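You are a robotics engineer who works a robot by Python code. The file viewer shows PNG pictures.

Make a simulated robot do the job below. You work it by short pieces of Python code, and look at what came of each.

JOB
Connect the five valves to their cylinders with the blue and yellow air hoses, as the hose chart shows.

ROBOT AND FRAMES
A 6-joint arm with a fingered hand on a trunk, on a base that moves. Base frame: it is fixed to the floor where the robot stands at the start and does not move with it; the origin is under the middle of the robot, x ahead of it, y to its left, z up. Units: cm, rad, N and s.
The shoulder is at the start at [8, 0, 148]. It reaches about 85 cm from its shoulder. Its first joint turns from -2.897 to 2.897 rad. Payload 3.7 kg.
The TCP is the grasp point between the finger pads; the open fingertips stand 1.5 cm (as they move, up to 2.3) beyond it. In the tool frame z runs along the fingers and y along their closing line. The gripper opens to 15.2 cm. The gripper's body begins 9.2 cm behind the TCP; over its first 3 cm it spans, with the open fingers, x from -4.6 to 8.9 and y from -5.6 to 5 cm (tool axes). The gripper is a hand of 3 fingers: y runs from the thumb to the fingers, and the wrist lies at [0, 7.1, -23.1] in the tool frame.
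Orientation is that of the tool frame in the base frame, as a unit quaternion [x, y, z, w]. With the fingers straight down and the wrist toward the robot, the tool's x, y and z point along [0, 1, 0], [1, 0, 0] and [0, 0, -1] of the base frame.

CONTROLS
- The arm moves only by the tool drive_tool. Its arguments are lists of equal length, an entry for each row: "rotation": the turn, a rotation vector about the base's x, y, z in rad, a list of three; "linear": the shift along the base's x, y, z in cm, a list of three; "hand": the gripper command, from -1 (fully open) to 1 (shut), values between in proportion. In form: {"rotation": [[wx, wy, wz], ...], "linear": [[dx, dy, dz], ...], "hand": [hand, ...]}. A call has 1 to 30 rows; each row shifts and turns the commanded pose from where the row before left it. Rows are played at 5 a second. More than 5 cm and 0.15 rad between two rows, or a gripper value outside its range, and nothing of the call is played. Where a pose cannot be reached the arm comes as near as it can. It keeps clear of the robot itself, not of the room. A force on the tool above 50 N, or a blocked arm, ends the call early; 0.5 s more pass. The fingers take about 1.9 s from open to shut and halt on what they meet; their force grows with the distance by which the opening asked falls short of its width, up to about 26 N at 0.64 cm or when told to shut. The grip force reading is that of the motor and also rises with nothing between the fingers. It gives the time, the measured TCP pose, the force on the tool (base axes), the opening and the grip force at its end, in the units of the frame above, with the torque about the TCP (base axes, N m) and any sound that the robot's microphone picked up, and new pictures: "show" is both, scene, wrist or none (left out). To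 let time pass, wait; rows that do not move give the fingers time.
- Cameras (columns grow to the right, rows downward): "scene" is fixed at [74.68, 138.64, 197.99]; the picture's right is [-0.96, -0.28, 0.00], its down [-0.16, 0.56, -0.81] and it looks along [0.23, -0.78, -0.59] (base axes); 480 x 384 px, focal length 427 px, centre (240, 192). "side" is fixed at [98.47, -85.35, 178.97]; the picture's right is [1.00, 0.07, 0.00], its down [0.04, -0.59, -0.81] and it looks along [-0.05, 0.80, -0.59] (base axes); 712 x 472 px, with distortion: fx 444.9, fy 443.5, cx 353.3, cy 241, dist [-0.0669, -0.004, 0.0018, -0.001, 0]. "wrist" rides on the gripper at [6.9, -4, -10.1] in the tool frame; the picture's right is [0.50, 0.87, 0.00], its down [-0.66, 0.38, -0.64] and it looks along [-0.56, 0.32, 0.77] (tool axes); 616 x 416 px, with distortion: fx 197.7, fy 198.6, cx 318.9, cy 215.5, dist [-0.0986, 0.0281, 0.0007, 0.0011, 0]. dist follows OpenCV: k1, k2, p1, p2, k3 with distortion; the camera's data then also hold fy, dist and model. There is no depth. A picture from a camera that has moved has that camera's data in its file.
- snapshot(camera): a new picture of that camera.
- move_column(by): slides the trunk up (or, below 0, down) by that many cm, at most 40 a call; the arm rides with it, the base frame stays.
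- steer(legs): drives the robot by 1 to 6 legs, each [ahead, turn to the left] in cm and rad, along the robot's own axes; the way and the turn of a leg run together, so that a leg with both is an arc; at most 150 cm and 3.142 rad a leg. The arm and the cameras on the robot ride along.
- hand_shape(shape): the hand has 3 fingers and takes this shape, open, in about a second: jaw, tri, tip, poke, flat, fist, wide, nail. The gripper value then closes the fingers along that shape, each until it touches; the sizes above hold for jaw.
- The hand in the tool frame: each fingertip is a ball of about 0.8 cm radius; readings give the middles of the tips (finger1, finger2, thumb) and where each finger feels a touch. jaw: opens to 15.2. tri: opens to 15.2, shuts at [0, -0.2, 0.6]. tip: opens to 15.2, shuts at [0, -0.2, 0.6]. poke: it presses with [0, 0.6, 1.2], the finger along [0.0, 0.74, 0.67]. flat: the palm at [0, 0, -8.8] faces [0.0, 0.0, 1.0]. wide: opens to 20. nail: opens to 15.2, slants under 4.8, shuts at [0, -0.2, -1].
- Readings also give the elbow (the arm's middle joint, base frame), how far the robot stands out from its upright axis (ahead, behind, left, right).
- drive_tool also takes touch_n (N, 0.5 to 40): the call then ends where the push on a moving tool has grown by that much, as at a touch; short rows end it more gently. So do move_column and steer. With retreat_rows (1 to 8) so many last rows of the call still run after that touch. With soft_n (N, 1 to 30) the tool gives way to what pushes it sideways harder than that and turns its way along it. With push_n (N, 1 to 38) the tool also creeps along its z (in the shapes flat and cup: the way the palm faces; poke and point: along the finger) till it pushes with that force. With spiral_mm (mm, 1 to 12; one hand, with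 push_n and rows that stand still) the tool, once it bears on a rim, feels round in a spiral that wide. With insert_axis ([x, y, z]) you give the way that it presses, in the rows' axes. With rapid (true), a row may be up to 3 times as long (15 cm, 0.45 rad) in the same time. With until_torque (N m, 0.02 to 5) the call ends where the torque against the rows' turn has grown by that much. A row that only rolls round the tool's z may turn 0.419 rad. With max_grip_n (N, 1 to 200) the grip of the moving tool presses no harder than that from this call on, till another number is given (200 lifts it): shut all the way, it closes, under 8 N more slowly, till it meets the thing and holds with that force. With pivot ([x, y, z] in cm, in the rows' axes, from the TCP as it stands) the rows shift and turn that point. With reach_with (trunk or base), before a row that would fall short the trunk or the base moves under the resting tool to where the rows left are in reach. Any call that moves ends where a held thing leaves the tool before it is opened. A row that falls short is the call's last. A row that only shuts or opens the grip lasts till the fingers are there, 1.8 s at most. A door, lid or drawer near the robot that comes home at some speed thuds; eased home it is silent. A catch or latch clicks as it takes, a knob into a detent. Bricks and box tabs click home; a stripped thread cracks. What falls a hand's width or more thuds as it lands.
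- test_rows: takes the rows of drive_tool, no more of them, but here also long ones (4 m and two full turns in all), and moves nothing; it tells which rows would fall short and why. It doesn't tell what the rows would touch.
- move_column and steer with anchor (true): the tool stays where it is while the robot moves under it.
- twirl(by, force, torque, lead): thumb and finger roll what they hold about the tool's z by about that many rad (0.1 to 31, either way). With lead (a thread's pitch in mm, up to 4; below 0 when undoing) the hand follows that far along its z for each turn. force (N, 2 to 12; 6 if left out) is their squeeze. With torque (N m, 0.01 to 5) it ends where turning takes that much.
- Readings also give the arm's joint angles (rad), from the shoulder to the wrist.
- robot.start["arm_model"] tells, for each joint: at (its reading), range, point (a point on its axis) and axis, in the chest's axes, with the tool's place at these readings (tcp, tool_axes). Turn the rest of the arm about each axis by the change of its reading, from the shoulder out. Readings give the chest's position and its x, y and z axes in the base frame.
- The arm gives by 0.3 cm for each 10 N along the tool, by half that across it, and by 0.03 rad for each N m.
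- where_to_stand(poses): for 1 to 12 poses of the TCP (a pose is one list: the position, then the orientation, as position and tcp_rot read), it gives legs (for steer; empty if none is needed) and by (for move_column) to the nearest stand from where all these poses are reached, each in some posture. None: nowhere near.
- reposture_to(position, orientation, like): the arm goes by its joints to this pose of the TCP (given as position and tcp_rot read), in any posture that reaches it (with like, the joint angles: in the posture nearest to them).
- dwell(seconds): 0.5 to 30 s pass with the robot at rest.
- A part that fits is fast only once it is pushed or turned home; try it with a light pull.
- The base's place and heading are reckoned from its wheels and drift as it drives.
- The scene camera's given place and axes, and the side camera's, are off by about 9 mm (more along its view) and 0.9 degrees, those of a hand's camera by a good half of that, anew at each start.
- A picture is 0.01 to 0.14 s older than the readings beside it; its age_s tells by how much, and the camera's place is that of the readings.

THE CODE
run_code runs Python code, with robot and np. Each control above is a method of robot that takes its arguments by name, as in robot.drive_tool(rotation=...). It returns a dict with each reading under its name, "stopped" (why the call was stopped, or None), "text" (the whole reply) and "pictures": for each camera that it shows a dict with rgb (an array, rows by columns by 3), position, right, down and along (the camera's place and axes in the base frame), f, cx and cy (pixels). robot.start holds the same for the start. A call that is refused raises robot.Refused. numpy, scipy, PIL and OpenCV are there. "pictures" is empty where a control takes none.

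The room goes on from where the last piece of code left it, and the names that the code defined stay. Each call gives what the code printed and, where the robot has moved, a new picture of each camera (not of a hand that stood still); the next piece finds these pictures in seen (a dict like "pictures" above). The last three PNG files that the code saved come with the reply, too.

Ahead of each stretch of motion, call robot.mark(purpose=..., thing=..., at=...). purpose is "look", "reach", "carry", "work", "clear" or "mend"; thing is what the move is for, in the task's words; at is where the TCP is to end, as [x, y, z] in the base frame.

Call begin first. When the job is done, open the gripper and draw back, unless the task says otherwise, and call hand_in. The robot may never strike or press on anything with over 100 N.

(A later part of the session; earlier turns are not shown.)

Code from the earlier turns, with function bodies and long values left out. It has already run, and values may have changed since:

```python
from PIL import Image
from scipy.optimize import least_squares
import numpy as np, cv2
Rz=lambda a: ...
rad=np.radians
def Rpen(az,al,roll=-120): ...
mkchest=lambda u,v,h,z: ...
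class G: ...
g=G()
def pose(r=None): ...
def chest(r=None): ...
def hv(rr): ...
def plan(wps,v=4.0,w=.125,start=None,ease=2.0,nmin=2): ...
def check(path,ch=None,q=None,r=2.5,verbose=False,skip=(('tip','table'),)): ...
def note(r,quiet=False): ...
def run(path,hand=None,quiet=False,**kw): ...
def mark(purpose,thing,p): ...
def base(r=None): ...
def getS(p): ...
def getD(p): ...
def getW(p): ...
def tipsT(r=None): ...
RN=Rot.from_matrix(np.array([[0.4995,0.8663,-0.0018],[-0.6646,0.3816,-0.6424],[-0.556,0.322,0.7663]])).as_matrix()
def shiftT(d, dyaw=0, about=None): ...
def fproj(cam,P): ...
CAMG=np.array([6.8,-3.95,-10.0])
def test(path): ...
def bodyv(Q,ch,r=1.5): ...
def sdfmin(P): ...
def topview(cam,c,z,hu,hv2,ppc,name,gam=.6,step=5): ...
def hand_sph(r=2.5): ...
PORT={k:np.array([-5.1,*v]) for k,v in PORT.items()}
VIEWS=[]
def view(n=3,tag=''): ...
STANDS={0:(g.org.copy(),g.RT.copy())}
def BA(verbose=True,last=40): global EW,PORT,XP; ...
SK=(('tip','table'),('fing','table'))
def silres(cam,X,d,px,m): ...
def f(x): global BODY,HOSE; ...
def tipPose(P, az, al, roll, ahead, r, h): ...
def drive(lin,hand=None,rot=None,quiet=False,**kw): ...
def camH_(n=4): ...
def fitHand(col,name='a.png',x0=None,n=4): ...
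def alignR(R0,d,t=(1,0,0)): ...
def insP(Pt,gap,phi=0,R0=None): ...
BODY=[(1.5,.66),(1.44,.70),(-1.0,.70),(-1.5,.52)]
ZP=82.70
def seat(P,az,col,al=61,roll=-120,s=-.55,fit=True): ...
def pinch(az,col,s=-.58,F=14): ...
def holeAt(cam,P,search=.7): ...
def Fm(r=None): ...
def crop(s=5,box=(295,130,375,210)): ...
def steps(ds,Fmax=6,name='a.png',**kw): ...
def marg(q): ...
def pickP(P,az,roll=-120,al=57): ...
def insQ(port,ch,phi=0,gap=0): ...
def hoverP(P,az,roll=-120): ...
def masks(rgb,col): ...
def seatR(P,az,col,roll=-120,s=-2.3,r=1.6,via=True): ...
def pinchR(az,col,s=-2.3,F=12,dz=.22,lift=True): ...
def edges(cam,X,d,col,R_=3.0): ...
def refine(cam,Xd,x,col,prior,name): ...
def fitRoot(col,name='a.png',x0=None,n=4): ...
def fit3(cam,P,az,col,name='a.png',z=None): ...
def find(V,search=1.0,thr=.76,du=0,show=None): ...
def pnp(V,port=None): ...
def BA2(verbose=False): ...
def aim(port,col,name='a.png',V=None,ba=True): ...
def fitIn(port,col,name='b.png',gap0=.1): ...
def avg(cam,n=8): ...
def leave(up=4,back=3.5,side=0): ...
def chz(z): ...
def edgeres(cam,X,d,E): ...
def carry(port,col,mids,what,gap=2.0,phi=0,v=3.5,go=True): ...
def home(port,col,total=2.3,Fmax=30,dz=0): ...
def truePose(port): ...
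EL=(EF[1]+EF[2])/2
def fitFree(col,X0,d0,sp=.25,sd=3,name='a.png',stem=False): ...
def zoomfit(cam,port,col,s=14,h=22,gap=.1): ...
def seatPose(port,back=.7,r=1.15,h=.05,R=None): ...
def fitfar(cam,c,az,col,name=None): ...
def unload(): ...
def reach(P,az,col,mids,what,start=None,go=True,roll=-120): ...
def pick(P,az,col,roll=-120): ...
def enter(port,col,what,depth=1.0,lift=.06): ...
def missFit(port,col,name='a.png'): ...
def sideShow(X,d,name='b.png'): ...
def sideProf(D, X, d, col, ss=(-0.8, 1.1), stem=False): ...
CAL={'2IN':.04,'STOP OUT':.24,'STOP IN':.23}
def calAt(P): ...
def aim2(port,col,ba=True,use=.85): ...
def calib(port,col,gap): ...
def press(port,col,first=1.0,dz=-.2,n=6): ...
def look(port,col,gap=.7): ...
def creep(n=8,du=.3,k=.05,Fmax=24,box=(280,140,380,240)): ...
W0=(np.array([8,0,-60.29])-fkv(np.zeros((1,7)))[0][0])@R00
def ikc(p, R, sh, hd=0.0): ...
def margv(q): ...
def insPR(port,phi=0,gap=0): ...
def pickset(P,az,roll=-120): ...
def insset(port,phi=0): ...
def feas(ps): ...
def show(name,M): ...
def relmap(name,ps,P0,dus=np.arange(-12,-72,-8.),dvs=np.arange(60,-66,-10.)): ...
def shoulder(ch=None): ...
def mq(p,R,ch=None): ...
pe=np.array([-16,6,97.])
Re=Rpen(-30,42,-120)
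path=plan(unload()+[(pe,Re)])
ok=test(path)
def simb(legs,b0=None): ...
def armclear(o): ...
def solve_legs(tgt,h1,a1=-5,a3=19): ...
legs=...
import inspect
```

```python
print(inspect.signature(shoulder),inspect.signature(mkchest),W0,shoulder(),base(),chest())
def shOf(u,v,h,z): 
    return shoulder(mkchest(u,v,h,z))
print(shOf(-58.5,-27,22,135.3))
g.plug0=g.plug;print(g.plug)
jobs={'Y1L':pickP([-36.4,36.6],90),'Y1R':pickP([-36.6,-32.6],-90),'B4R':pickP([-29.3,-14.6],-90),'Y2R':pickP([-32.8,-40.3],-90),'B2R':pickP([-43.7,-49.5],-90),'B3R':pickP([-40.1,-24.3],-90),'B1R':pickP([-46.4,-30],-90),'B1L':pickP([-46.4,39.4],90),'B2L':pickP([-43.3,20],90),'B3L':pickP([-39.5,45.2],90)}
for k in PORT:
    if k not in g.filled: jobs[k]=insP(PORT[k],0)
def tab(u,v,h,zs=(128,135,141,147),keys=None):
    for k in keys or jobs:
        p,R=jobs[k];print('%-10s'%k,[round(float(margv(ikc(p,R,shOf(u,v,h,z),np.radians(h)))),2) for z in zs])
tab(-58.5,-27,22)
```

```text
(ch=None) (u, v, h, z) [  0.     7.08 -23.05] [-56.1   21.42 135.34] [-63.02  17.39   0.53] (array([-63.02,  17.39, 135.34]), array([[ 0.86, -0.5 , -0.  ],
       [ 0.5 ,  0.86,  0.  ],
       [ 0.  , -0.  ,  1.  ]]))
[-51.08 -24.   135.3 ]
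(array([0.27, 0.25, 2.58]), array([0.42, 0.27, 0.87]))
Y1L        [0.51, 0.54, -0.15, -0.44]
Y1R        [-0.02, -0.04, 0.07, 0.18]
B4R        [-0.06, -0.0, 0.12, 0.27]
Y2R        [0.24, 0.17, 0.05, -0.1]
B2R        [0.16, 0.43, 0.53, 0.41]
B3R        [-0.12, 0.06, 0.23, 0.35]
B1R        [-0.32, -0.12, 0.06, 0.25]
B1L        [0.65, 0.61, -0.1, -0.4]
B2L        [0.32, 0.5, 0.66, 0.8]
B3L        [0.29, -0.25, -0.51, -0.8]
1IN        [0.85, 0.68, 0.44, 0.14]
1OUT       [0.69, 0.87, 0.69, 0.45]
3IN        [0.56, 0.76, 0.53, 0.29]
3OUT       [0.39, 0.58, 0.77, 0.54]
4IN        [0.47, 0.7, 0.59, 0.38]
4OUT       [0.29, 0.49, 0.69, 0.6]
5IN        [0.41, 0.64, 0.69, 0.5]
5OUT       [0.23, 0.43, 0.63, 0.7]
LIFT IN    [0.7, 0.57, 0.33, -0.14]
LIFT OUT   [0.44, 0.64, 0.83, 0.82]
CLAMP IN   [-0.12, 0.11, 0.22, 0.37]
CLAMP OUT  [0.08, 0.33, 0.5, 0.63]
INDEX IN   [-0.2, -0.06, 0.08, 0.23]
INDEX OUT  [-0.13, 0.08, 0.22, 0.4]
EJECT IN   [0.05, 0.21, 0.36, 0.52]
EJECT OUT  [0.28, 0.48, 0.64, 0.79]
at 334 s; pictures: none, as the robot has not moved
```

```python
simb(legs)
mark('reach','yellow air hose for valve 1 IN - LIFT IN',[-16,-50,97])
r=robot.steer(legs=[[float(a),float(b)] for a,b in legs]);note(r);print(r['text'][:900]);print(base(),pose()[0])
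```

```text
end -58.5 -27.0 22 deg; column-table 3.9; leg 35.9
t 346.8 stop None p [-14.86 -46.51  96.97] F [ 0.73 -0.68  0.3 ] w 1.55 gf 0.0 {'stops so far': 1, 'cut short': 'leg 3'}
time: 346.8
position: [89.19, -35.86, 96.97]
tcp_rot: [0.92, -0.153, 0.277, 0.229]
force: [0.6, -0.8, 0.3]
torque: [0.0, -0.02, -0.04]
grip_width: 1.55
finger_force: 0.0
shape: jaw
fingertips: [[1.41, 0.86, 0.61], [-1.38, 0.77, 0.59], [0.08, -1.59, 0.59]]
joint angles: [1.026, 0.134, 0.0, 2.15, 0.611, -1.869, 1.155]
elbow: [61.57, -13.55, 101.84]
trunk travel left (down, up): [-71.3, 12.7]
robot x, y, heading: [47.83, -9.44, 0.195]
stands out: [41.6, 26.8, 30.4, 37.1]
chest position: [47.95, -9.47, 135.31]
chest axes: [[0.9807, 0.1955, 0.0002], [-0.1955, 0.9807, 0.0001], [-0.0002, -0.0002, 1.0]]
stops so far: 1
cut short: leg 3
[-60.03 -27.61   0.37] [-14.86 -46.51  96.97]
at 347 s; pictures: scene, wrist, side
```

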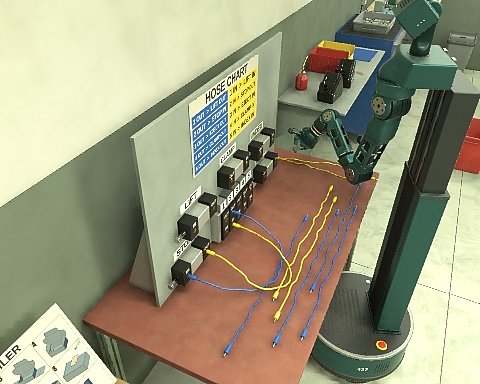

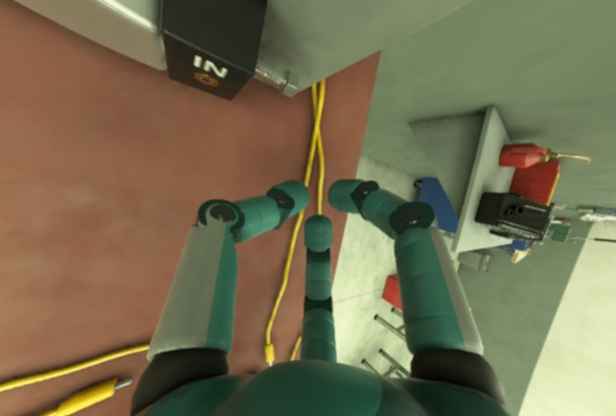

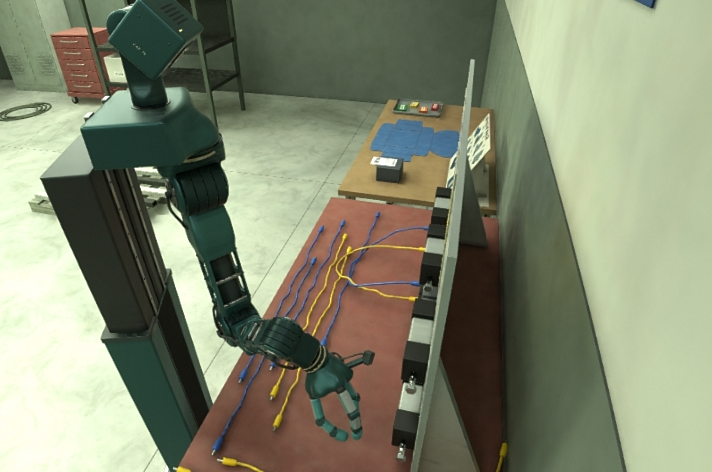

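```python
print({k:v for k,v in r.items() if k not in('pictures','text')})
print(r['text'][900:])
g.stand=1;STANDS[1]=(g.org.copy(),g.RT.copy())
cam=view(4,'stand1');V=VIEWS[-1];S=[];print(find(V,3.5,.7,show=S))
im=cam['rgb'].copy()
for k,P in PORT.items():
    if (P-cam['position'])@cam['along']>1:
        uv=fproj(cam,P);cv2.circle(im,tuple(int(round(a)) for a in uv),2,(0,255,255),-1)
Image.fromarray(cv2.resize(im,None,fx=2,fy=2)).save('a.png')
D=getD(avg('side',8));im=cv2.resize(D['rgb'],None,fx=2,fy=2,interpolation=cv2.INTER_CUBIC)
for t in tipsT():
    uv=(fproj(D,t)+.5)*2;cv2.circle(im,tuple(int(round(a)) for a in uv),2,(255,0,255),-1)
Image.fromarray(cv2.resize(im[640:944,520:920],None,fx=2.5,fy=2.5,interpolation=cv2.INTER_CUBIC)).save('b.png')
```

```text
{'stopped': None, 'time': 346.8, 'position': [89.19, -35.86, 96.97], 'tcp_rot': [0.92, -0.153, 0.277, 0.229], 'force': [0.6, -0.8, 0.3], 'torque': [0.0, -0.02, -0.04], 'grip_width': 1.55, 'finger_force': 0.0, 'shape': 'jaw', 'fingertips': [[1.41, 0.86, 0.61], [-1.38, 0.77, 0.59], [0.08, -1.59, 0.59]], 'joint angles': [1.026, 0.134, 0.0, 2.15, 0.611, -1.869, 1.155], 'elbow': [61.57, -13.55, 101.84], 'trunk travel left (down, up)': [-71.3, 12.7], 'robot x, y, heading': [47.83, -9.44, 0.195], 'stands out': [41.6, 26.8, 30.4, 37.1], 'chest position': [47.95, -9.47, 135.31], 'chest axes': [[0.9807, 0.1955, 0.0002], [-0.1955, 0.9807, 0.0001], [-0.0002, -0.0002, 1.0]], 'stops so far': 1, 'cut short': 'leg 3'}

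[]
at 347 s; pictures: a.png, b.png
```

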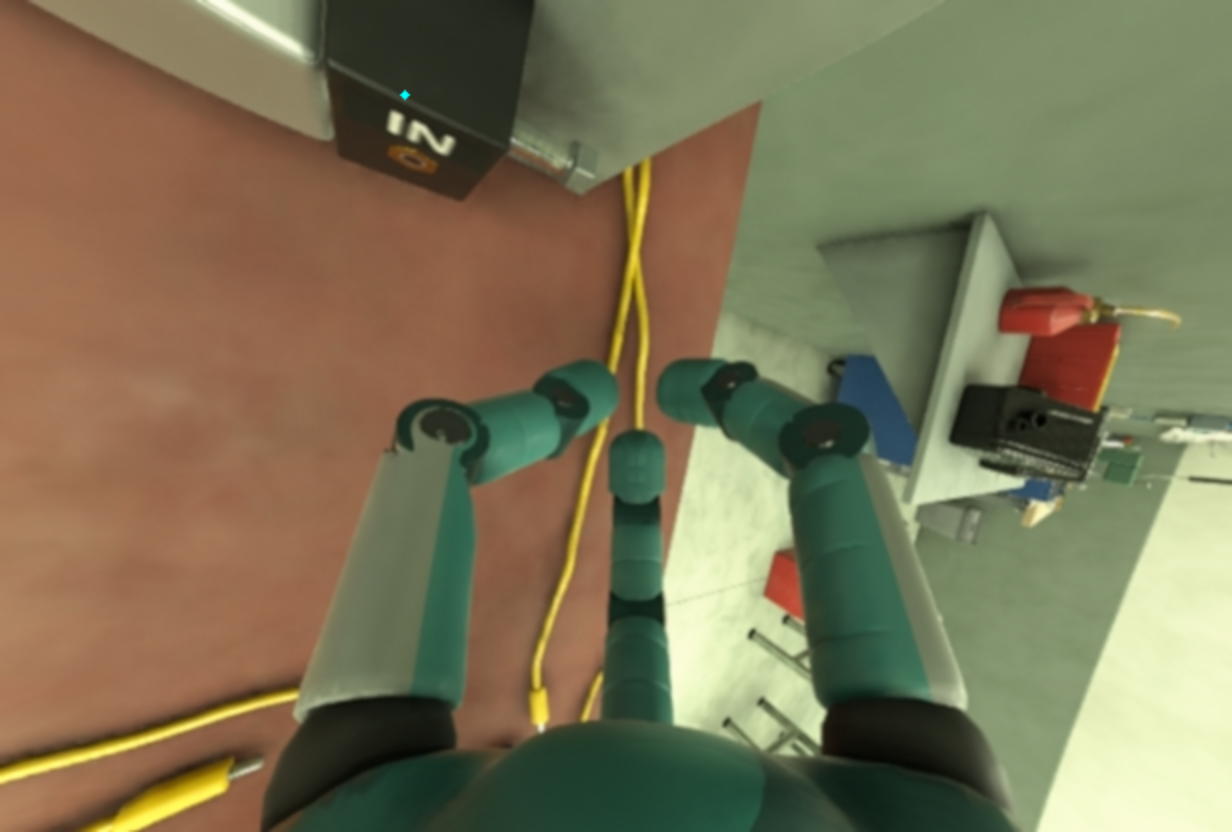

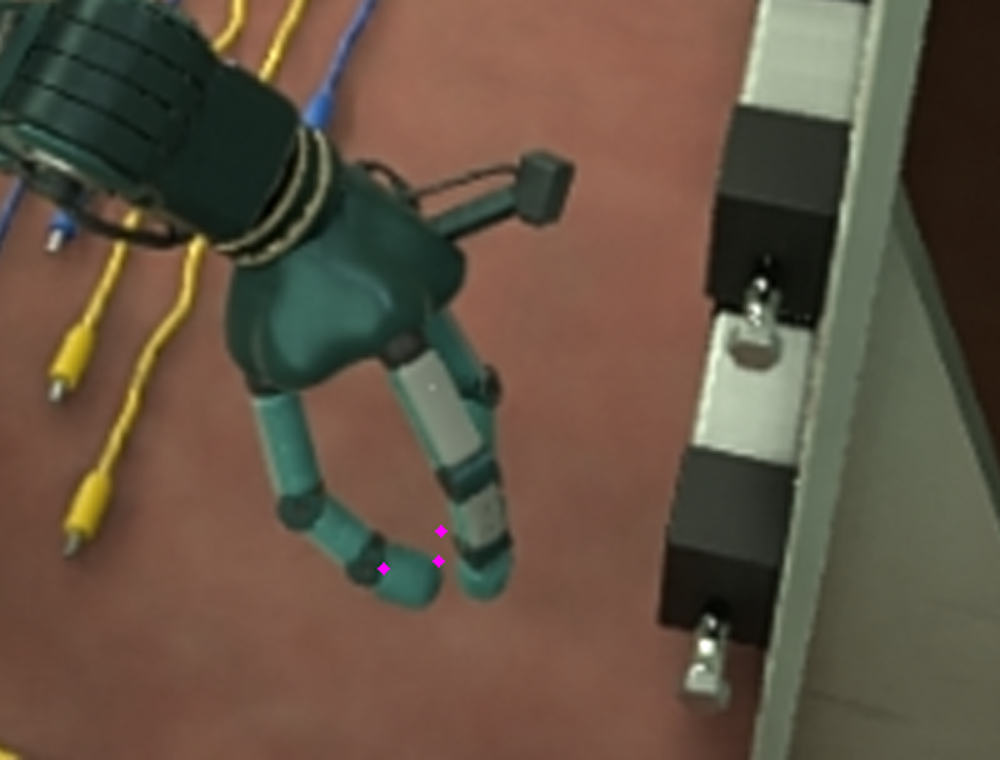

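```python
D=getD(avg('side',10))
PY2,aY2=fitfar(D,[-32.8,-40.3],-90,'Y')
W=V['W'];cam=getW(W);tt=tipsT();p0=pose()[0]
Pw,aw=fit3(cam,PY2+[-1.8,1.5,0],aY2,'Y','c.png')
def tr(X,x): return (X-p0)@Rz(x[2]).T+p0+[x[0],x[1],0]
def itr(X,x): return (X-p0-[x[0],x[1],0])@Rz(x[2])+p0
def res(x):
    return np.r_[(fproj(cam,itr(PORT['EJECT IN'],x))-[205.8,78.3])/1.,(fproj(D,tr(tt[2],x))-[342.5,435.5])/1.2,(fproj(D,tr(tt[0],x))-[356.5,434.5])/30,(fproj(D,tr(tt[1],x))-[356.5,434.5])/1.2,(tr(Pw,x)-PY2)[:2]/.4]
s=least_squares(res,[1.8,-1.5,0],loss='soft_l1');print(s.x,np.degrees(s.x[2]),res(s.x).round(1),tt)
```

```text
far fit [-32.69 -40.13] az -91
fit3 [-34.95 -39.06  82.7 ] az -106.3 rms 0.61 [0, 16, 30]
[2.37 0.07 0.06] 3.4419136254539553 [-0.1  0.1 13.4 -6.8  0.1 -0.  -7.2  0.8 -0.7 -0.2] [[-13.62 -47.56  97.63]
 [-15.88 -47.43  95.99]
 [-14.08 -45.32  96.04]]
at 347 s; pictures: c.png
```

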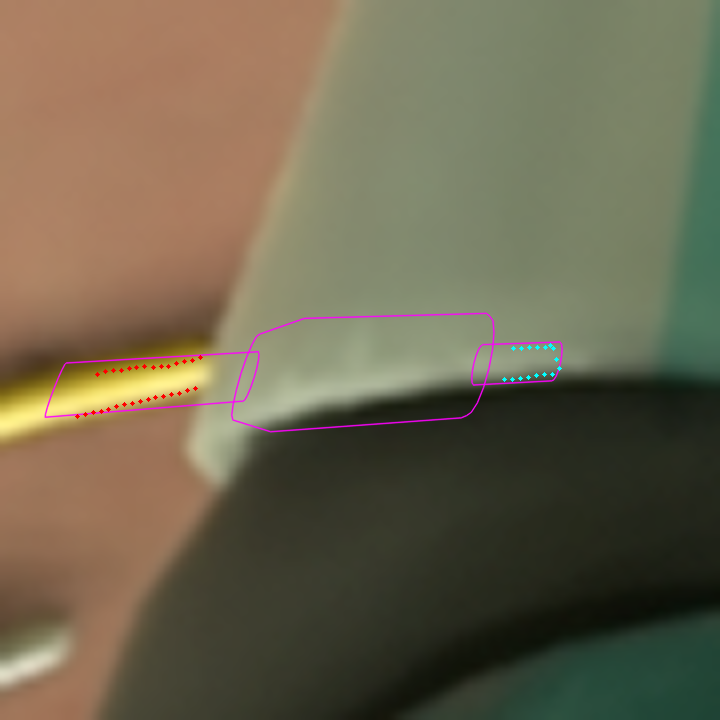

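```python
PY1,aY1=fitfar(D,[-36.6,-32.6],-90,'Y')
Pw,aw=fit3(cam,PY1+[-2.,0.5,0],aY1,'Y','c.png')
def res(x):
    return np.r_[(fproj(cam,itr(PORT['EJECT IN'],x))-[205.8,78.3])/1.,(fproj(D,tr(tt[1],x))-[342.5,435.5])/1.2,(fproj(D,tr(tt[0],x))-[356.5,434.5])/1.2,(tr(Pw,x)-PY1)[:2]/.4]
s=least_squares(res,[1.8,-1.5,0],loss='soft_l1');print(s.x,np.degrees(s.x[2]),res(s.x).round(1))
```

```text
far fit [-36.54 -32.42] az -91
fit3 [-37.98 -33.18  82.7 ] az -90.6 rms 0.27 [129, 32, 39]
[1.94 0.49 0.  ] 0.1343081936712215 [-0.3 -0.5  3.  -2.3  0.4 -2.6  1.2 -0.8]
at 347 s; pictures: c.png
```

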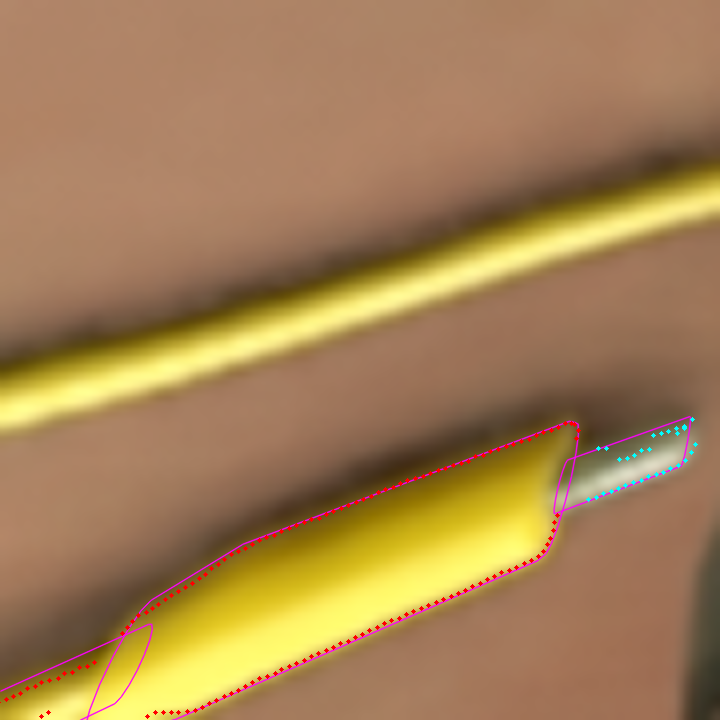

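```python
shiftT(s.x[:2],s.x[2],p0);STANDS[1]=(g.org.copy(),g.RT.copy());V['org'],V['RT']=STANDS[1];print(base(),pose()[0]);print(find(V,1.0,.7))
D=getD(avg('side',12));S_=getS(avg('scene',12))
topview(D,[-28,0],82.4,26,66,10,'a.png');topview(S_,[-33,30],82.4,18,30,20,'b.png')
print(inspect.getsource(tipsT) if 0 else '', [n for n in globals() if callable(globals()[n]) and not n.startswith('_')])
```

```text
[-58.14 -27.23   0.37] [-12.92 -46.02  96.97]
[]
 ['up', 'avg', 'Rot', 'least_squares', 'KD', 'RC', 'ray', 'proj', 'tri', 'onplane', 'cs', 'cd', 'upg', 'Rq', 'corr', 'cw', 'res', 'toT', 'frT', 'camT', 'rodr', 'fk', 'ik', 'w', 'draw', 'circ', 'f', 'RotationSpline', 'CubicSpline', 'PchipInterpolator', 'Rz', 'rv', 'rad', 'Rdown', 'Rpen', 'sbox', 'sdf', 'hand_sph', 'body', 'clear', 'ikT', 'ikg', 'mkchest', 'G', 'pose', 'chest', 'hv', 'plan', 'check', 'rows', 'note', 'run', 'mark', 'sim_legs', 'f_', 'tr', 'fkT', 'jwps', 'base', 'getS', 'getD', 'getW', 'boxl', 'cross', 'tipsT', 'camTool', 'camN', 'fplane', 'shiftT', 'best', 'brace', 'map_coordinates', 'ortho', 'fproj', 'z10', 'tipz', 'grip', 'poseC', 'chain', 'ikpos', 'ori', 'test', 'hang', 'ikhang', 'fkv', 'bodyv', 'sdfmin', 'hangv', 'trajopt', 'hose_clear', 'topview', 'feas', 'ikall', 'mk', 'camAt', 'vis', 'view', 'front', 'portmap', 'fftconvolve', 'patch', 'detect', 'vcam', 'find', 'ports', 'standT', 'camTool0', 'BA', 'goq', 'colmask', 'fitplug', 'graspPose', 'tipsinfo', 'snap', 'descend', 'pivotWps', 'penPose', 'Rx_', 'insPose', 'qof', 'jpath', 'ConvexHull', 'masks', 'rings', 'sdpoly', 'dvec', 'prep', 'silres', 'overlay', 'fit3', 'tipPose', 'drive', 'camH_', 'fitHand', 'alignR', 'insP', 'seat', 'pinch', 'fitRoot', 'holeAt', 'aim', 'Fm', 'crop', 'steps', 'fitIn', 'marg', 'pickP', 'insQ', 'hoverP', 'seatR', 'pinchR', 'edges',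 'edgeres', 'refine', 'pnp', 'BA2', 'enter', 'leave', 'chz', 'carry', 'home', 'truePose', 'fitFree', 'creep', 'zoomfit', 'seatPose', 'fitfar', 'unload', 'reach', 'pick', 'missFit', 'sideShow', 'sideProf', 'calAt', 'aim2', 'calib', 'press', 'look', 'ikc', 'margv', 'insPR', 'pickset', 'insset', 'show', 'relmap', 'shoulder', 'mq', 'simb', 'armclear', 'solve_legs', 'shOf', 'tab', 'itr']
at 347 s; pictures: a.png, b.png
```

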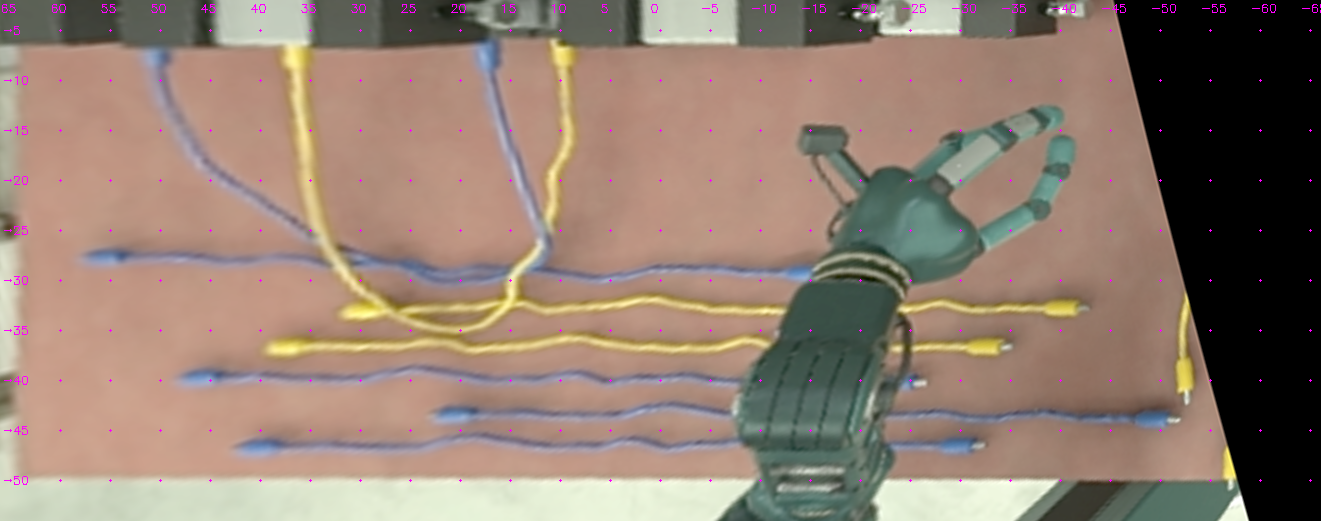

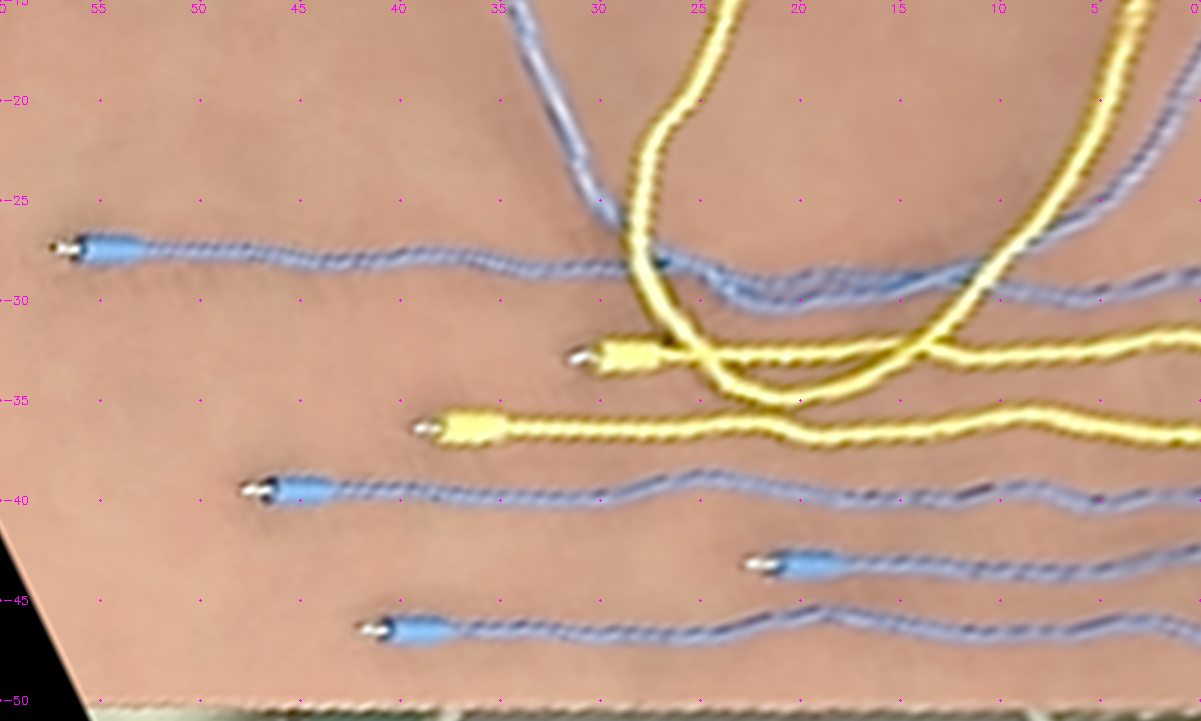

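```python
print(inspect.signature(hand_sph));
for al in (57,53):
  for r_ in (1.6,1.0):
    p,R=tipPose([0,0,ZP],0,al,-120,-2.3,r_,82.85);H=hand_sph(r_);H=H if not isinstance(H,tuple) else np.c_[H[0],H[1]]
    X=p+H[:,:3]@R.T;lo=X[:,2]-H[:,3]-82
    print(al,r_);print(np.c_[X[:,:2],lo,H[:,3]][lo<1.0].round(2))
```

```text
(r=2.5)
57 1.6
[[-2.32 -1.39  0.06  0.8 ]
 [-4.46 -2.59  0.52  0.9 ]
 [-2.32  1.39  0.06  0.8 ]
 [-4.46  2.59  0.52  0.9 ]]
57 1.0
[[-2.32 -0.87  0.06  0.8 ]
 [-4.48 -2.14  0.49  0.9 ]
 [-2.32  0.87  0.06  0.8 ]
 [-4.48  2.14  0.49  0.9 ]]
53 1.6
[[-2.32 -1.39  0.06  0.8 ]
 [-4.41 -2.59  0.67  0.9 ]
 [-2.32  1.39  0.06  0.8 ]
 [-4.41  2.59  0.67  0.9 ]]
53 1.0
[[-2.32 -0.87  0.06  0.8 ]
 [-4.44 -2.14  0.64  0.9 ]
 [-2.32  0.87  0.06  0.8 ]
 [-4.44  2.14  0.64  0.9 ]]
at 347 s; pictures: none, as the robot has not moved
```

```python
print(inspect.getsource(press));print(BODY,EL,SK,CAL);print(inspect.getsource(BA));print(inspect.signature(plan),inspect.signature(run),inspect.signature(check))
PL,aL=fitfar(S_,[-36.4,36.6],90,'Y')
m1=(np.array([-21,-10,99.]),Rpen(0,55,-120));m2=(np.array([-28,18,96.]),Rpen(50,57,-120))
for m in (m1,m2):print(mq(*m))
path=plan([(np.array([-19,-33,98.5]),Rpen(-22,47,-120)),m1],w=.135);check(path,r=1.7,skip=SK);test(path);print(len(path[0]) if isinstance(path,tuple) else len(path))
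```

```text
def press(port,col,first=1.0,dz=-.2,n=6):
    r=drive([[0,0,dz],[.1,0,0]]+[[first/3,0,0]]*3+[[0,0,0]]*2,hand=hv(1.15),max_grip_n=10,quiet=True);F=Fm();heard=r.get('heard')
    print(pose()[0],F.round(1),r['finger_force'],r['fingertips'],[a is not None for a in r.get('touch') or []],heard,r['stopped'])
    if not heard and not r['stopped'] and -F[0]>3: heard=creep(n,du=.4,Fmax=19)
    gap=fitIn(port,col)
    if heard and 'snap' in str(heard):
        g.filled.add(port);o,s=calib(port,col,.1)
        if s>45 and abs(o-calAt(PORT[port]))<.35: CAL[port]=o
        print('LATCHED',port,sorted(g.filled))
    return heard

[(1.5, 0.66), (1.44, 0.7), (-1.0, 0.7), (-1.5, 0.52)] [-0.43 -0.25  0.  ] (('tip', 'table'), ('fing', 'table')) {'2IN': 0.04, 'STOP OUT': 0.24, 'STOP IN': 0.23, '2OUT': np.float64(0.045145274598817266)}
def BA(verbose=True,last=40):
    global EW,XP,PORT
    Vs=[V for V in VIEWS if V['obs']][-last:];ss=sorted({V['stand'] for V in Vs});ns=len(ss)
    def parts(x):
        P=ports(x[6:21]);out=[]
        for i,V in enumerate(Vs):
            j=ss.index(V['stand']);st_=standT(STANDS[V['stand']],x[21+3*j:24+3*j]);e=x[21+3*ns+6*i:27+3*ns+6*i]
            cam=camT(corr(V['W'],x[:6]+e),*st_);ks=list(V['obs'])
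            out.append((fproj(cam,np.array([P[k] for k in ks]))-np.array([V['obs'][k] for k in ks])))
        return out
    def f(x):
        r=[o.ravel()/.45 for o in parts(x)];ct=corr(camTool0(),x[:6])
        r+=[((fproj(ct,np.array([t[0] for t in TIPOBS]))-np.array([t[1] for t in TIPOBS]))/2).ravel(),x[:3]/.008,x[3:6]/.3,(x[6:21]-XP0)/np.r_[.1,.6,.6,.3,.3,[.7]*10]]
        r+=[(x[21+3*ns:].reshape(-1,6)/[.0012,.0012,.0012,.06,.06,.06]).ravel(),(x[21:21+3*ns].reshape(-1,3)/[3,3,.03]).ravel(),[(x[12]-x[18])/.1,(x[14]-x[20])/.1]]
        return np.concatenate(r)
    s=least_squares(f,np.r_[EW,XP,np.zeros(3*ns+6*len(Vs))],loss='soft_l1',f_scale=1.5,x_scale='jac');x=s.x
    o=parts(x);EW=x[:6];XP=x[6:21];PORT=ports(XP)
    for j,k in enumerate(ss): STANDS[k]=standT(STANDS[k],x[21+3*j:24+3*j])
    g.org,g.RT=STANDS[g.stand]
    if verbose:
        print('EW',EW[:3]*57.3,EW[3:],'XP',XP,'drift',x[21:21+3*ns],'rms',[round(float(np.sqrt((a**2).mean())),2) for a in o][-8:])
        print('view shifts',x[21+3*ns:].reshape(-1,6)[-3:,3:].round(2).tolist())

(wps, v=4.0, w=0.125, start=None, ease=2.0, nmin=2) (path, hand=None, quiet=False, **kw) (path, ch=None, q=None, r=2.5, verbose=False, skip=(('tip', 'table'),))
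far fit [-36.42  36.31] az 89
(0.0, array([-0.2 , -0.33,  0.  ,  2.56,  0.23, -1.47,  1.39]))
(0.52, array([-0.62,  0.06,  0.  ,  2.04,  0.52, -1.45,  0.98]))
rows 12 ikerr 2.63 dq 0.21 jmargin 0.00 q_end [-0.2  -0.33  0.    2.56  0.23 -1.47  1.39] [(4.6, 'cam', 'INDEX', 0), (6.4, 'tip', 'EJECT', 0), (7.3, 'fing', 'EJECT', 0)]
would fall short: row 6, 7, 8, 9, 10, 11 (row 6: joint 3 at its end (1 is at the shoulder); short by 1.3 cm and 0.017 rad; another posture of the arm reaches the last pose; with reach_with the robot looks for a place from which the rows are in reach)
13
at 347 s; pictures: scene, wrist, side
```

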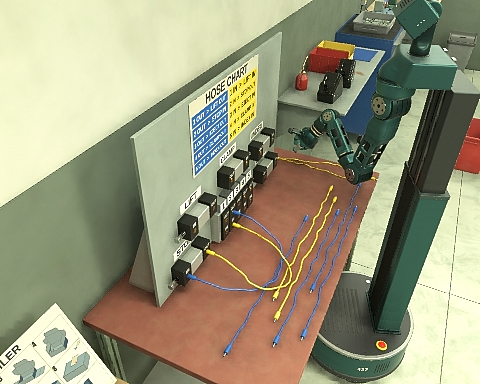

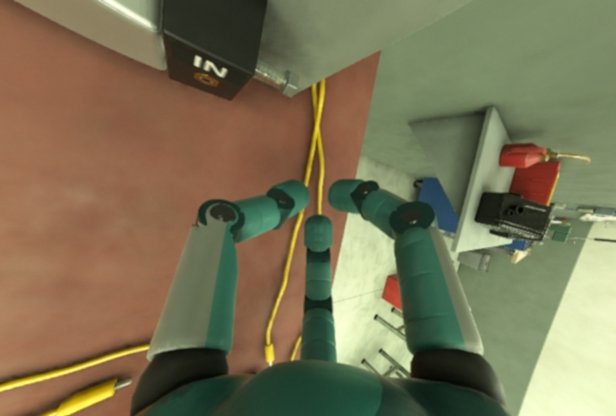

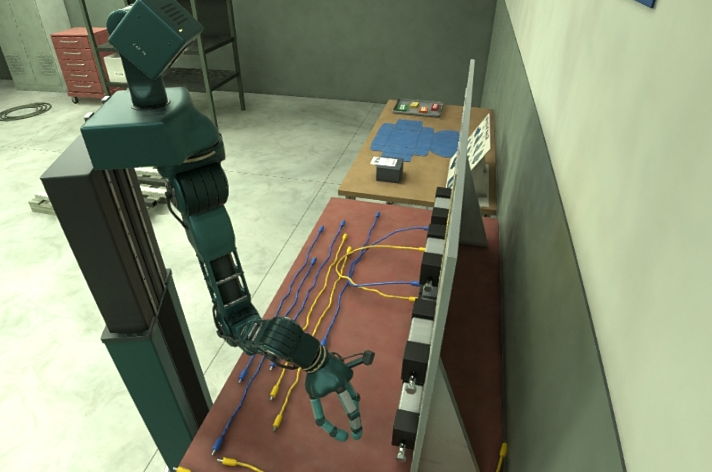

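```python
def W_(u,v,z,az,al=57,roll=-120,sp=None): 
    return (np.array([u,v,z],float),Rpen(az,al,roll))+(() if sp is None else (sp,))
def pm(path,ch=None):
    P=np.array([a[0] for a in path]);R=np.array([a[1] for a in path]);m=margv(ikc(P,R,shoulder(ch),base()[2]));print('margins',m.round(2).tolist());return m.min()
print(type(path[0]),len(path[0]))
mA=[W_(-15,-30,93.5,-15,52),W_(-16,-12,92.5,5)]
path=plan(mA,w=.135);pm(path);check(path,r=1.7,skip=SK);test(path)
```

```text
<class 'numpy.ndarray'> 13
Traceback (most recent call last):
  File "code183", line 7, in <module>
    path=plan(mA,w=.135);pm(path);check(path,r=1.7,skip=SK);test(path)
                         ~~^^^^^^
  File "code183", line 4, in pm
    P=np.array([a[0] for a in path]);R=np.array([a[1] for a in path]);m=margv(ikc(P,R,shoulder(ch),base()[2]));print('margins',m.round(2).tolist());return m.min()
ValueError: setting an array element with a sequence. The requested array has an inhomogeneous shape after 2 dimensions. The detected shape was (2, 3) + inhomogeneous part.
at 347 s; pictures: none, as the robot has not moved
```

```python
print(type(path),[np.shape(a) for a in path][:4])
def pm(path,ch=None):
    P=np.array(path[0]);R=np.array(path[1]);m=margv(ikc(P,R,shoulder(ch),base()[2]));print('margins',m.round(2).tolist());return m.min()
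pm(path);check(path,r=1.7,skip=SK);test(path)
```

```text
<class 'tuple'> [(12, 3), (12, 3, 3)]
margins [0.13, 0.14, 0.18, 0.24, 0.29, 0.27, 0.26, 0.26, 0.26, 0.28, 0.3, 0.3]
rows 11 ikerr 0.00 dq 0.15 jmargin 0.15 q_end [ 0.12 -0.31  0.    2.26  0.51 -1.3   0.94] [(4.6, 'cam', 'INDEX', 0), (6.4, 'tip', 'EJECT', 0), (6.9, 'fing', 'INDEX', 2)]
every row is in reach
at 347 s; pictures: scene, wrist, side
```

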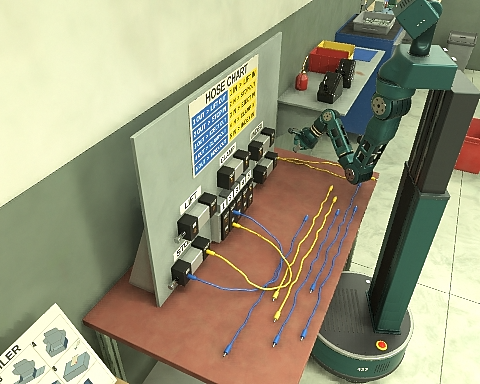

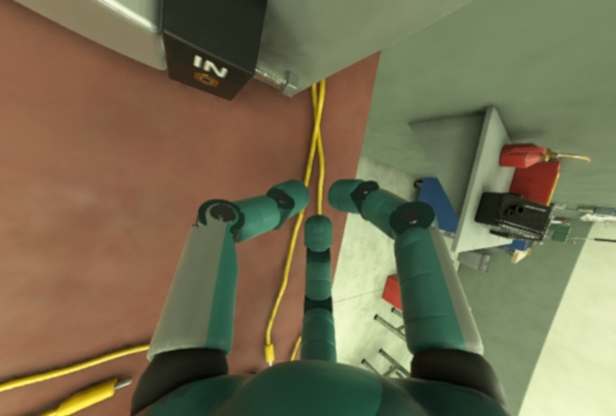

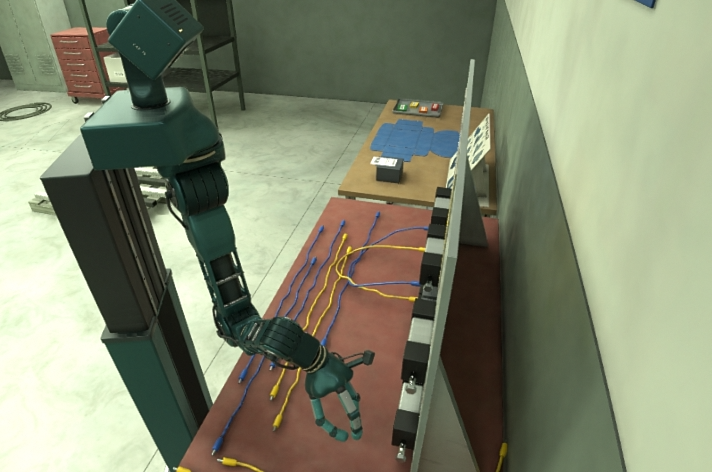

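```python
mark('reach','yellow air hose for valve 1 IN - LIFT IN',pickP(PL,aL)[0]);run(path,hand=hv(1.6))
cam=view(4,'pass');V=VIEWS[-1];S=[];print(find(V,1.6,.74,show=S));Image.fromarray(S[0]).save('a.png');e,r_=pnp(V);print(e,r_)
```

```text
t 349.3 stop None p [-16.01 -11.97  92.67] F [ 0.6 -0.5  0.7] w 1.55 gf 0.0 {"joints allow a turn about the tool's z of": [0.175, -3.665], 'stops so far': 1}
   off target [-0.01  0.03  0.17] ang 0.005
['3IN', '4IN', '4OUT', '5IN', '5OUT', 'INDEX IN', 'INDEX OUT', 'EJECT OUT']
[-0.   -0.   -0.    0.01  0.01  0.06] [0.07 0.1  0.07 0.09 0.21 0.25 0.22 4.22]
at 349 s; pictures: scene, wrist, side, a.png
```

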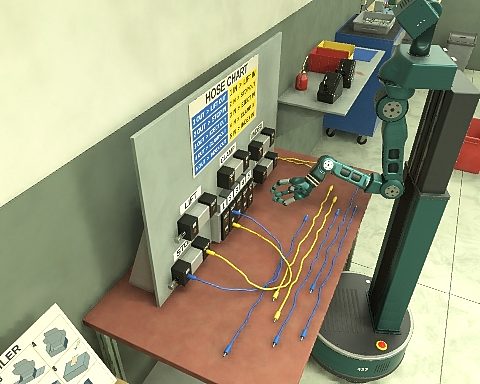

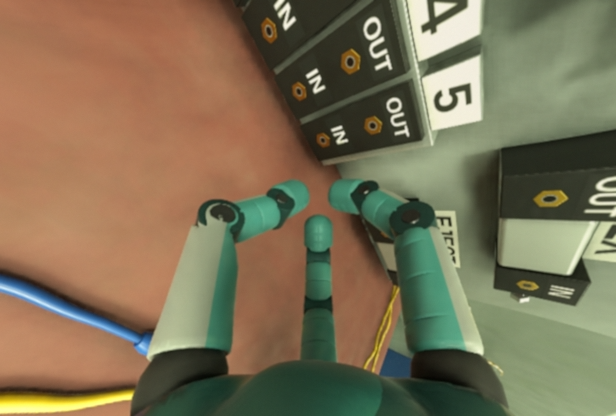

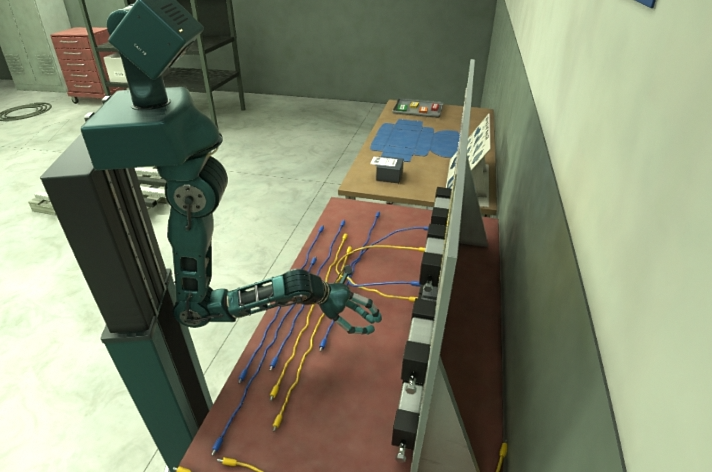

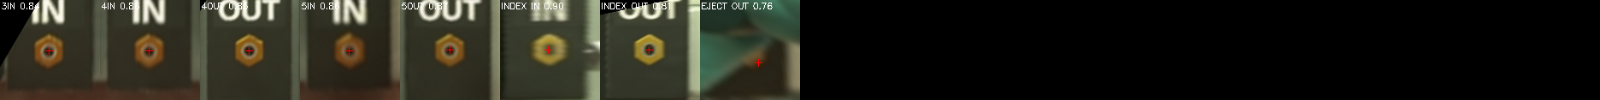

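```python
del V['obs']['EJECT OUT'];BA2(True);print(base())
mids=[W_(-21,3,96.5,28),W_(-30,20,94,64)]
path=plan(mids+[hoverP(PL,aL)+(2.5,)],w=.135);pm(path)
P1,az1=reach(PL,aL,'Y',mids,'yellow air hose for valve 1 IN - LIFT IN',start=[])
```

```text
Traceback (most recent call last):
  File "code132", line 8, in BA2
    BA(False);V=VIEWS[-1];e,r=pnp(V)
    ~~^^^^^^^
  File "code77", line 29, in BA
    s=least_squares(f,np.r_[EW,XP,np.zeros(3*ns+6*len(Vs))],loss='soft_l1',f_scale=1.5,x_scale='jac');x=s.x
  File "code77", line 25, in f
    r=[o.ravel()/.45 for o in parts(x)];ct=corr(camTool0(),x[:6])
                                                ~~~~~~~~^^
  File "code77", line 13, in camTool0
    q=dict(W0);q['position']=CAMG.copy();q['right'],q['down'],q['along']=RN;return q
TypeError: cannot convert dictionary update sequence element #0 to a sequence
at 349 s; pictures: none, as the robot has not moved
```

```python
import types
def names(c):
    s=set(c.co_names)
    for k in c.co_consts:
        if isinstance(k,types.CodeType): s|=names(k)
    return s
fn={n:f_ for n,f_ in list(globals().items()) if isinstance(f_,types.FunctionType) and f_.__globals__ is globals()}
use={}
for n,f_ in fn.items():
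    for a in names(f_.__code__):
        if a in globals() and not isinstance(globals()[a],(types.ModuleType,)) : use.setdefault(a,[]).append(n)
print({a:(type(globals()[a]).__name__,b[:5]) for a,b in use.items() if not callable(globals()[a]) or a in('tr','res','f','w','rv','show','rad','best','grip','f_','W_','pm','tab','itr','names')})
```

```text
{'robot': ('Robot', ['avg', 'run', 'mark', 'grip', 'test']), 'c_': ('str', ['ray', 'circ', 'Rdown', 'Rpen', 'sdf']), 'T': ('dict', ['proj', 'frT', 'draw', 'body', 'ikT']), 'names': ('function', ['names']), 'itr': ('function', ['res']), 'D': ('dict', ['res']), 'tr': ('function', ['res']), 'Pw': ('ndarray', ['res']), 'PY1': ('ndarray', ['res']), 'tt': ('ndarray', ['res']), 'PORT': ('dict', ['res', 'portmap', 'find', 'BA', 'insPose']), 'cam': ('dict', ['res', 'f', 'aim', 'aim2']), 'r_': ('ndarray', ['res', 'f', 'body', 'plan', 'shiftT']), 'RT': ('ndarray', ['toT', 'frT', 'camT', 'pose', 'chest']), 'org': ('ndarray', ['toT', 'frT', 'camT', 'shiftT', 'view']), 'g': ('G', ['toT', 'frT', 'camT', 'hand_sph', 'pose']), 'TA0': ('ndarray', ['fk', 'fkv']), 'JA': ('ndarray', ['fk', 'fkv']), 'JX': ('ndarray', ['fk', 'fkv']), 'TCP0': ('ndarray', ['fk', 'fkv']), 'IDX': ('list', ['fk', 'check', '_ik0', 'chain', 'ikpos']), 'JP': ('ndarray', ['fk', 'fkv']), 'th': ('ndarray', ['circ', 'seatR', 'pick']), 'HOSE': ('list', ['f', 'silres', 'overlay']), 'px': ('ndarray', ['f', 'fitHand', 'fitRoot', 'aim']), 'm': ('tuple', ['f']), 'BODY': ('list', ['f', 'prep', 'silres', 'overlay', 'fitIn']), 'rv': ('function', ['Rdown']), 'rad': ('ufunc', ['Rdown', 'Rpen', 'mkchest', 'fplane', 'ortho']), 'BOX': ('dict', ['sdf']), 'WALL': ('float', ['sdf']), 'FAZ': ('ndarray', ['hand_sph', 'tipz', '_hs', '_hs_lin']), 'r': ('dict', ['pose', 'chest', 'check', 'note', 'tipsT']),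 'JR': ('ndarray', ['check', '_ik0', 'chain', 'ikpos', 'ikhang']), 'ok': ('bool', ['check', 'descend', 'seat', 'seatR', 'carry']), 'KN': ('set', ['note']), 'x0': ('int64', ['f_']), 'p0': ('ndarray', ['tr', 'itr']), 'ES': ('ndarray', ['getS']), 'ED': ('ndarray', ['getD']), 'EW': ('ndarray', ['getW', 'camAt', 'vcam', 'BA', 'camH_']), 'CAMN': ('ndarray', ['camN']), 'RN': ('ndarray', ['camN', 'poseC', 'camAt', 'camTool0']), 'CAMG': ('ndarray', ['poseC', 'camAt', 'camTool0']), 'HD': ('ndarray', ['hang', 'ikhang', 'hangv']), 'SH': ('ndarray', ['feas']), 'b0': ('ndarray', ['mk']), 'W20': ('dict', ['camAt']), 'MASK': ('ndarray', ['vis']), 'stand': ('tuple', ['view', 'BA']), 'VIEWS': ('list', ['view', 'BA', 'aim', 'fitIn', 'BA2']), 'STANDS': ('dict', ['vcam', 'BA', 'aim', 'fitIn', 'pnp']), 'W0': ('ndarray', ['camTool0', 'ikc']), 'TIPOBS': ('list', ['BA']), 'XP0': ('ndarray', ['BA']), 'XP': ('ndarray', ['BA']), 'PL': ('ndarray', ['fitplug']), 'ZT': ('float', ['fitplug', 'graspPose', 'pivotWps']), 'EF': ('ndarray', ['graspPose']), 'SK': ('tuple', ['descend', 'seat', 'seatR', 'carry', 'reach']), 'HOPEN': ('float', ['descend']), 'STEM': ('list', ['overlay', 'edges', 'edgeres', 'sideShow']), 'ZP': ('float', ['fit3', 'pickP', 'hoverP', 'fitfar']), 'LATT': ('ndarray', ['fitHand', 'fitRoot', 'fitFree']), 'TOPT': ('ndarray', ['fitHand', 'fitRoot']), 'DT0': ('ndarray', ['fitHand', 'fitRoot']), 'off': ('float', ['seat', 'pinch', 'seatR', 'pinchR', 'pick']), 'seen': ('dict', ['aim']), 'im': ('ndarray', ['fitIn', 'refine']), 'PLUG0': ('tuple', ['insQ', 'insPR']), 'dd': ('ndarray', ['enter', 'carry', 'aim2']), 'e': ('ndarray', ['enter', 'carry', 'aim2']), 'RS': ('ndarray', ['seatPose']), 'EL': ('ndarray', ['seatPose']), 'az': ('float64', ['pick']), 'P': ('ndarray', ['pick']), 'CAL': ('dict', ['calAt',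 'press']), 'R00': ('ndarray', ['ikc']), 'SZ': ('ndarray', ['show', 'relmap']), 'SV': ('ndarray', ['show']), 'SU': ('ndarray', ['show']), 'jobs': ('dict', ['tab'])}
at 349 s; pictures: none, as the robot has not moved
```

```python
def camTool0():
    q=dict(VIEWS[0]['W']);q['position']=CAMG.copy();q['right'],q['down'],q['along']=RN;return q
BA2(True);print(base())
mids=[W_(-21,3,96.5,28),W_(-30,20,94,64)]
path=plan(mids+[hoverP(PL,aL)+(2.5,)],w=.135);pm(path)
P1,az1=reach(PL,aL,'Y',mids,'yellow air hose for valve 1 IN - LIFT IN',start=[])
```

```text
EW [-0.32 -0.5   0.14] [-0.   -0.06 -0.07] XP [  5.58  86.12  92.39  -5.09   6.49  27.02 104.89  33.04  89.42   0.07 107.85 -26.87 104.9  -32.83  89.4 ] drift [-0. -0. -0.  0. -0. -0.] rms [0.19, 0.1, 0.74, 0.15, 0.16, 0.36, 0.34, 0.06]
view shifts [[-0.02, -0.01, -0.0], [-0.02, -0.01, -0.0], [-0.0, -0.0, 0.0]]
[-58.11 -27.12   0.37]
margins [0.3, 0.29, 0.26, 0.24, 0.24, 0.26, 0.3, 0.37, 0.45, 0.48, 0.47, 0.48, 0.48, 0.49, 0.51, 0.53, 0.55, 0.56]
rows 17 ikerr 0.00 dq 0.13 jmargin 0.24 q_end [-0.71  0.39  0.    1.22  0.8  -1.44  0.22] [(7.2, 'palm', 'table', 17), (8.4, 'tip', 'valves', 0), (9.4, 'fing', 'valves', 0)]
every row is in reach
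pick q (array([-0.74,  0.53,  0.  ,  0.86,  0.83, -1.26,  0.08]), [(4.0, 'palm', 'table'), (8.7, 'flange', 'table')])
t 353.1 stop None p [-36.45  30.56  87.01] F [ 0.05 -0.3   0.9 ] w 1.55 gf 0.1 {"joints allow a turn about the tool's z of": [2.443, -3.316], 'stops so far': 1}
   off target [ 0.04 -0.05 -0.01] ang 0.006
fit3 [-36.21  36.45  82.7 ] az 90.6 rms 0.09 [69, 12, 4]
at 353 s; pictures: scene, wrist, side, a.png
```

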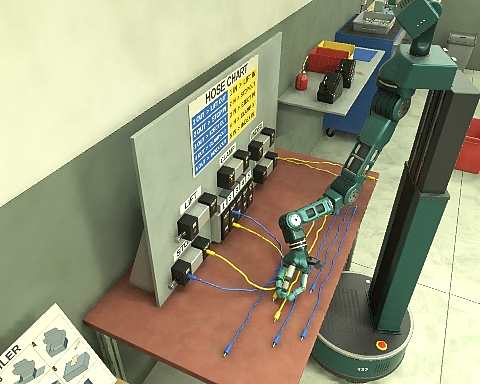

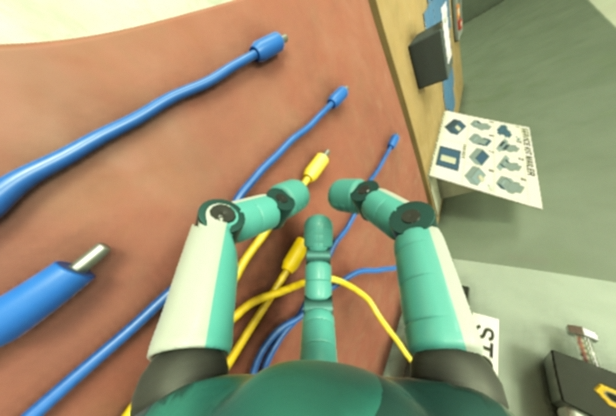

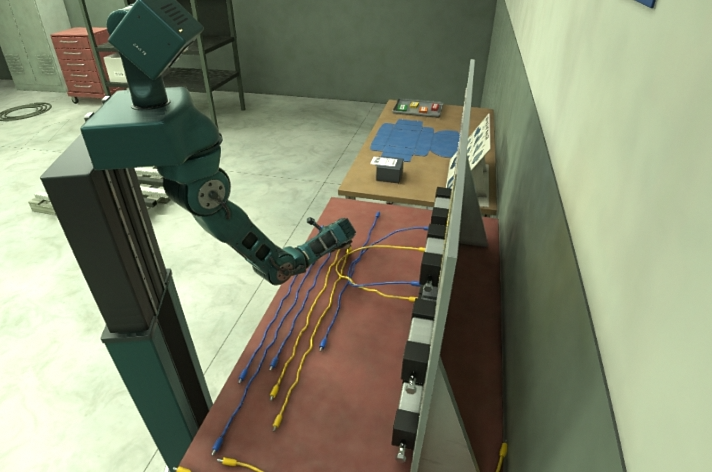

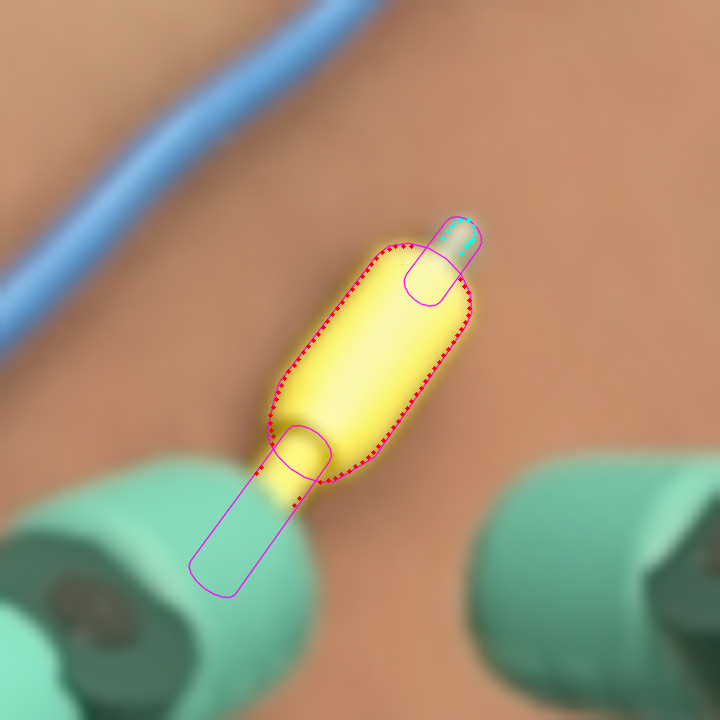

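```python
okp=pick(P1,az1,'Y');print(okp,g.plug,g.rms)
```

```text
rows 6 ikerr 0.00 dq 0.11 jmargin 0.58 q_end [-0.73  0.56  0.    0.81  0.84 -1.28  0.04] [(4.1, 'palm', 'table', 6), (8.9, 'flange', 'table', 6), (9.6, 'cam', 'table', 6)]
   r [1.65 1.75 1.59] z [0.61 0.67 0.59] touch [None, [-4.21, 1.45, -2.09], None]
fit3 [-36.15  36.46  82.7 ] az 89.6 rms 0.16 [61, 16, 19]
pinch s -2.33 lat -0.00 h [83.34 83.5 ]
NOT PINCHED
False (array([0.27, 0.25, 2.58]), array([0.42, 0.27, 0.87])) 0.1613808109022966
at 356 s; pictures: scene, wrist, side, b.png
```

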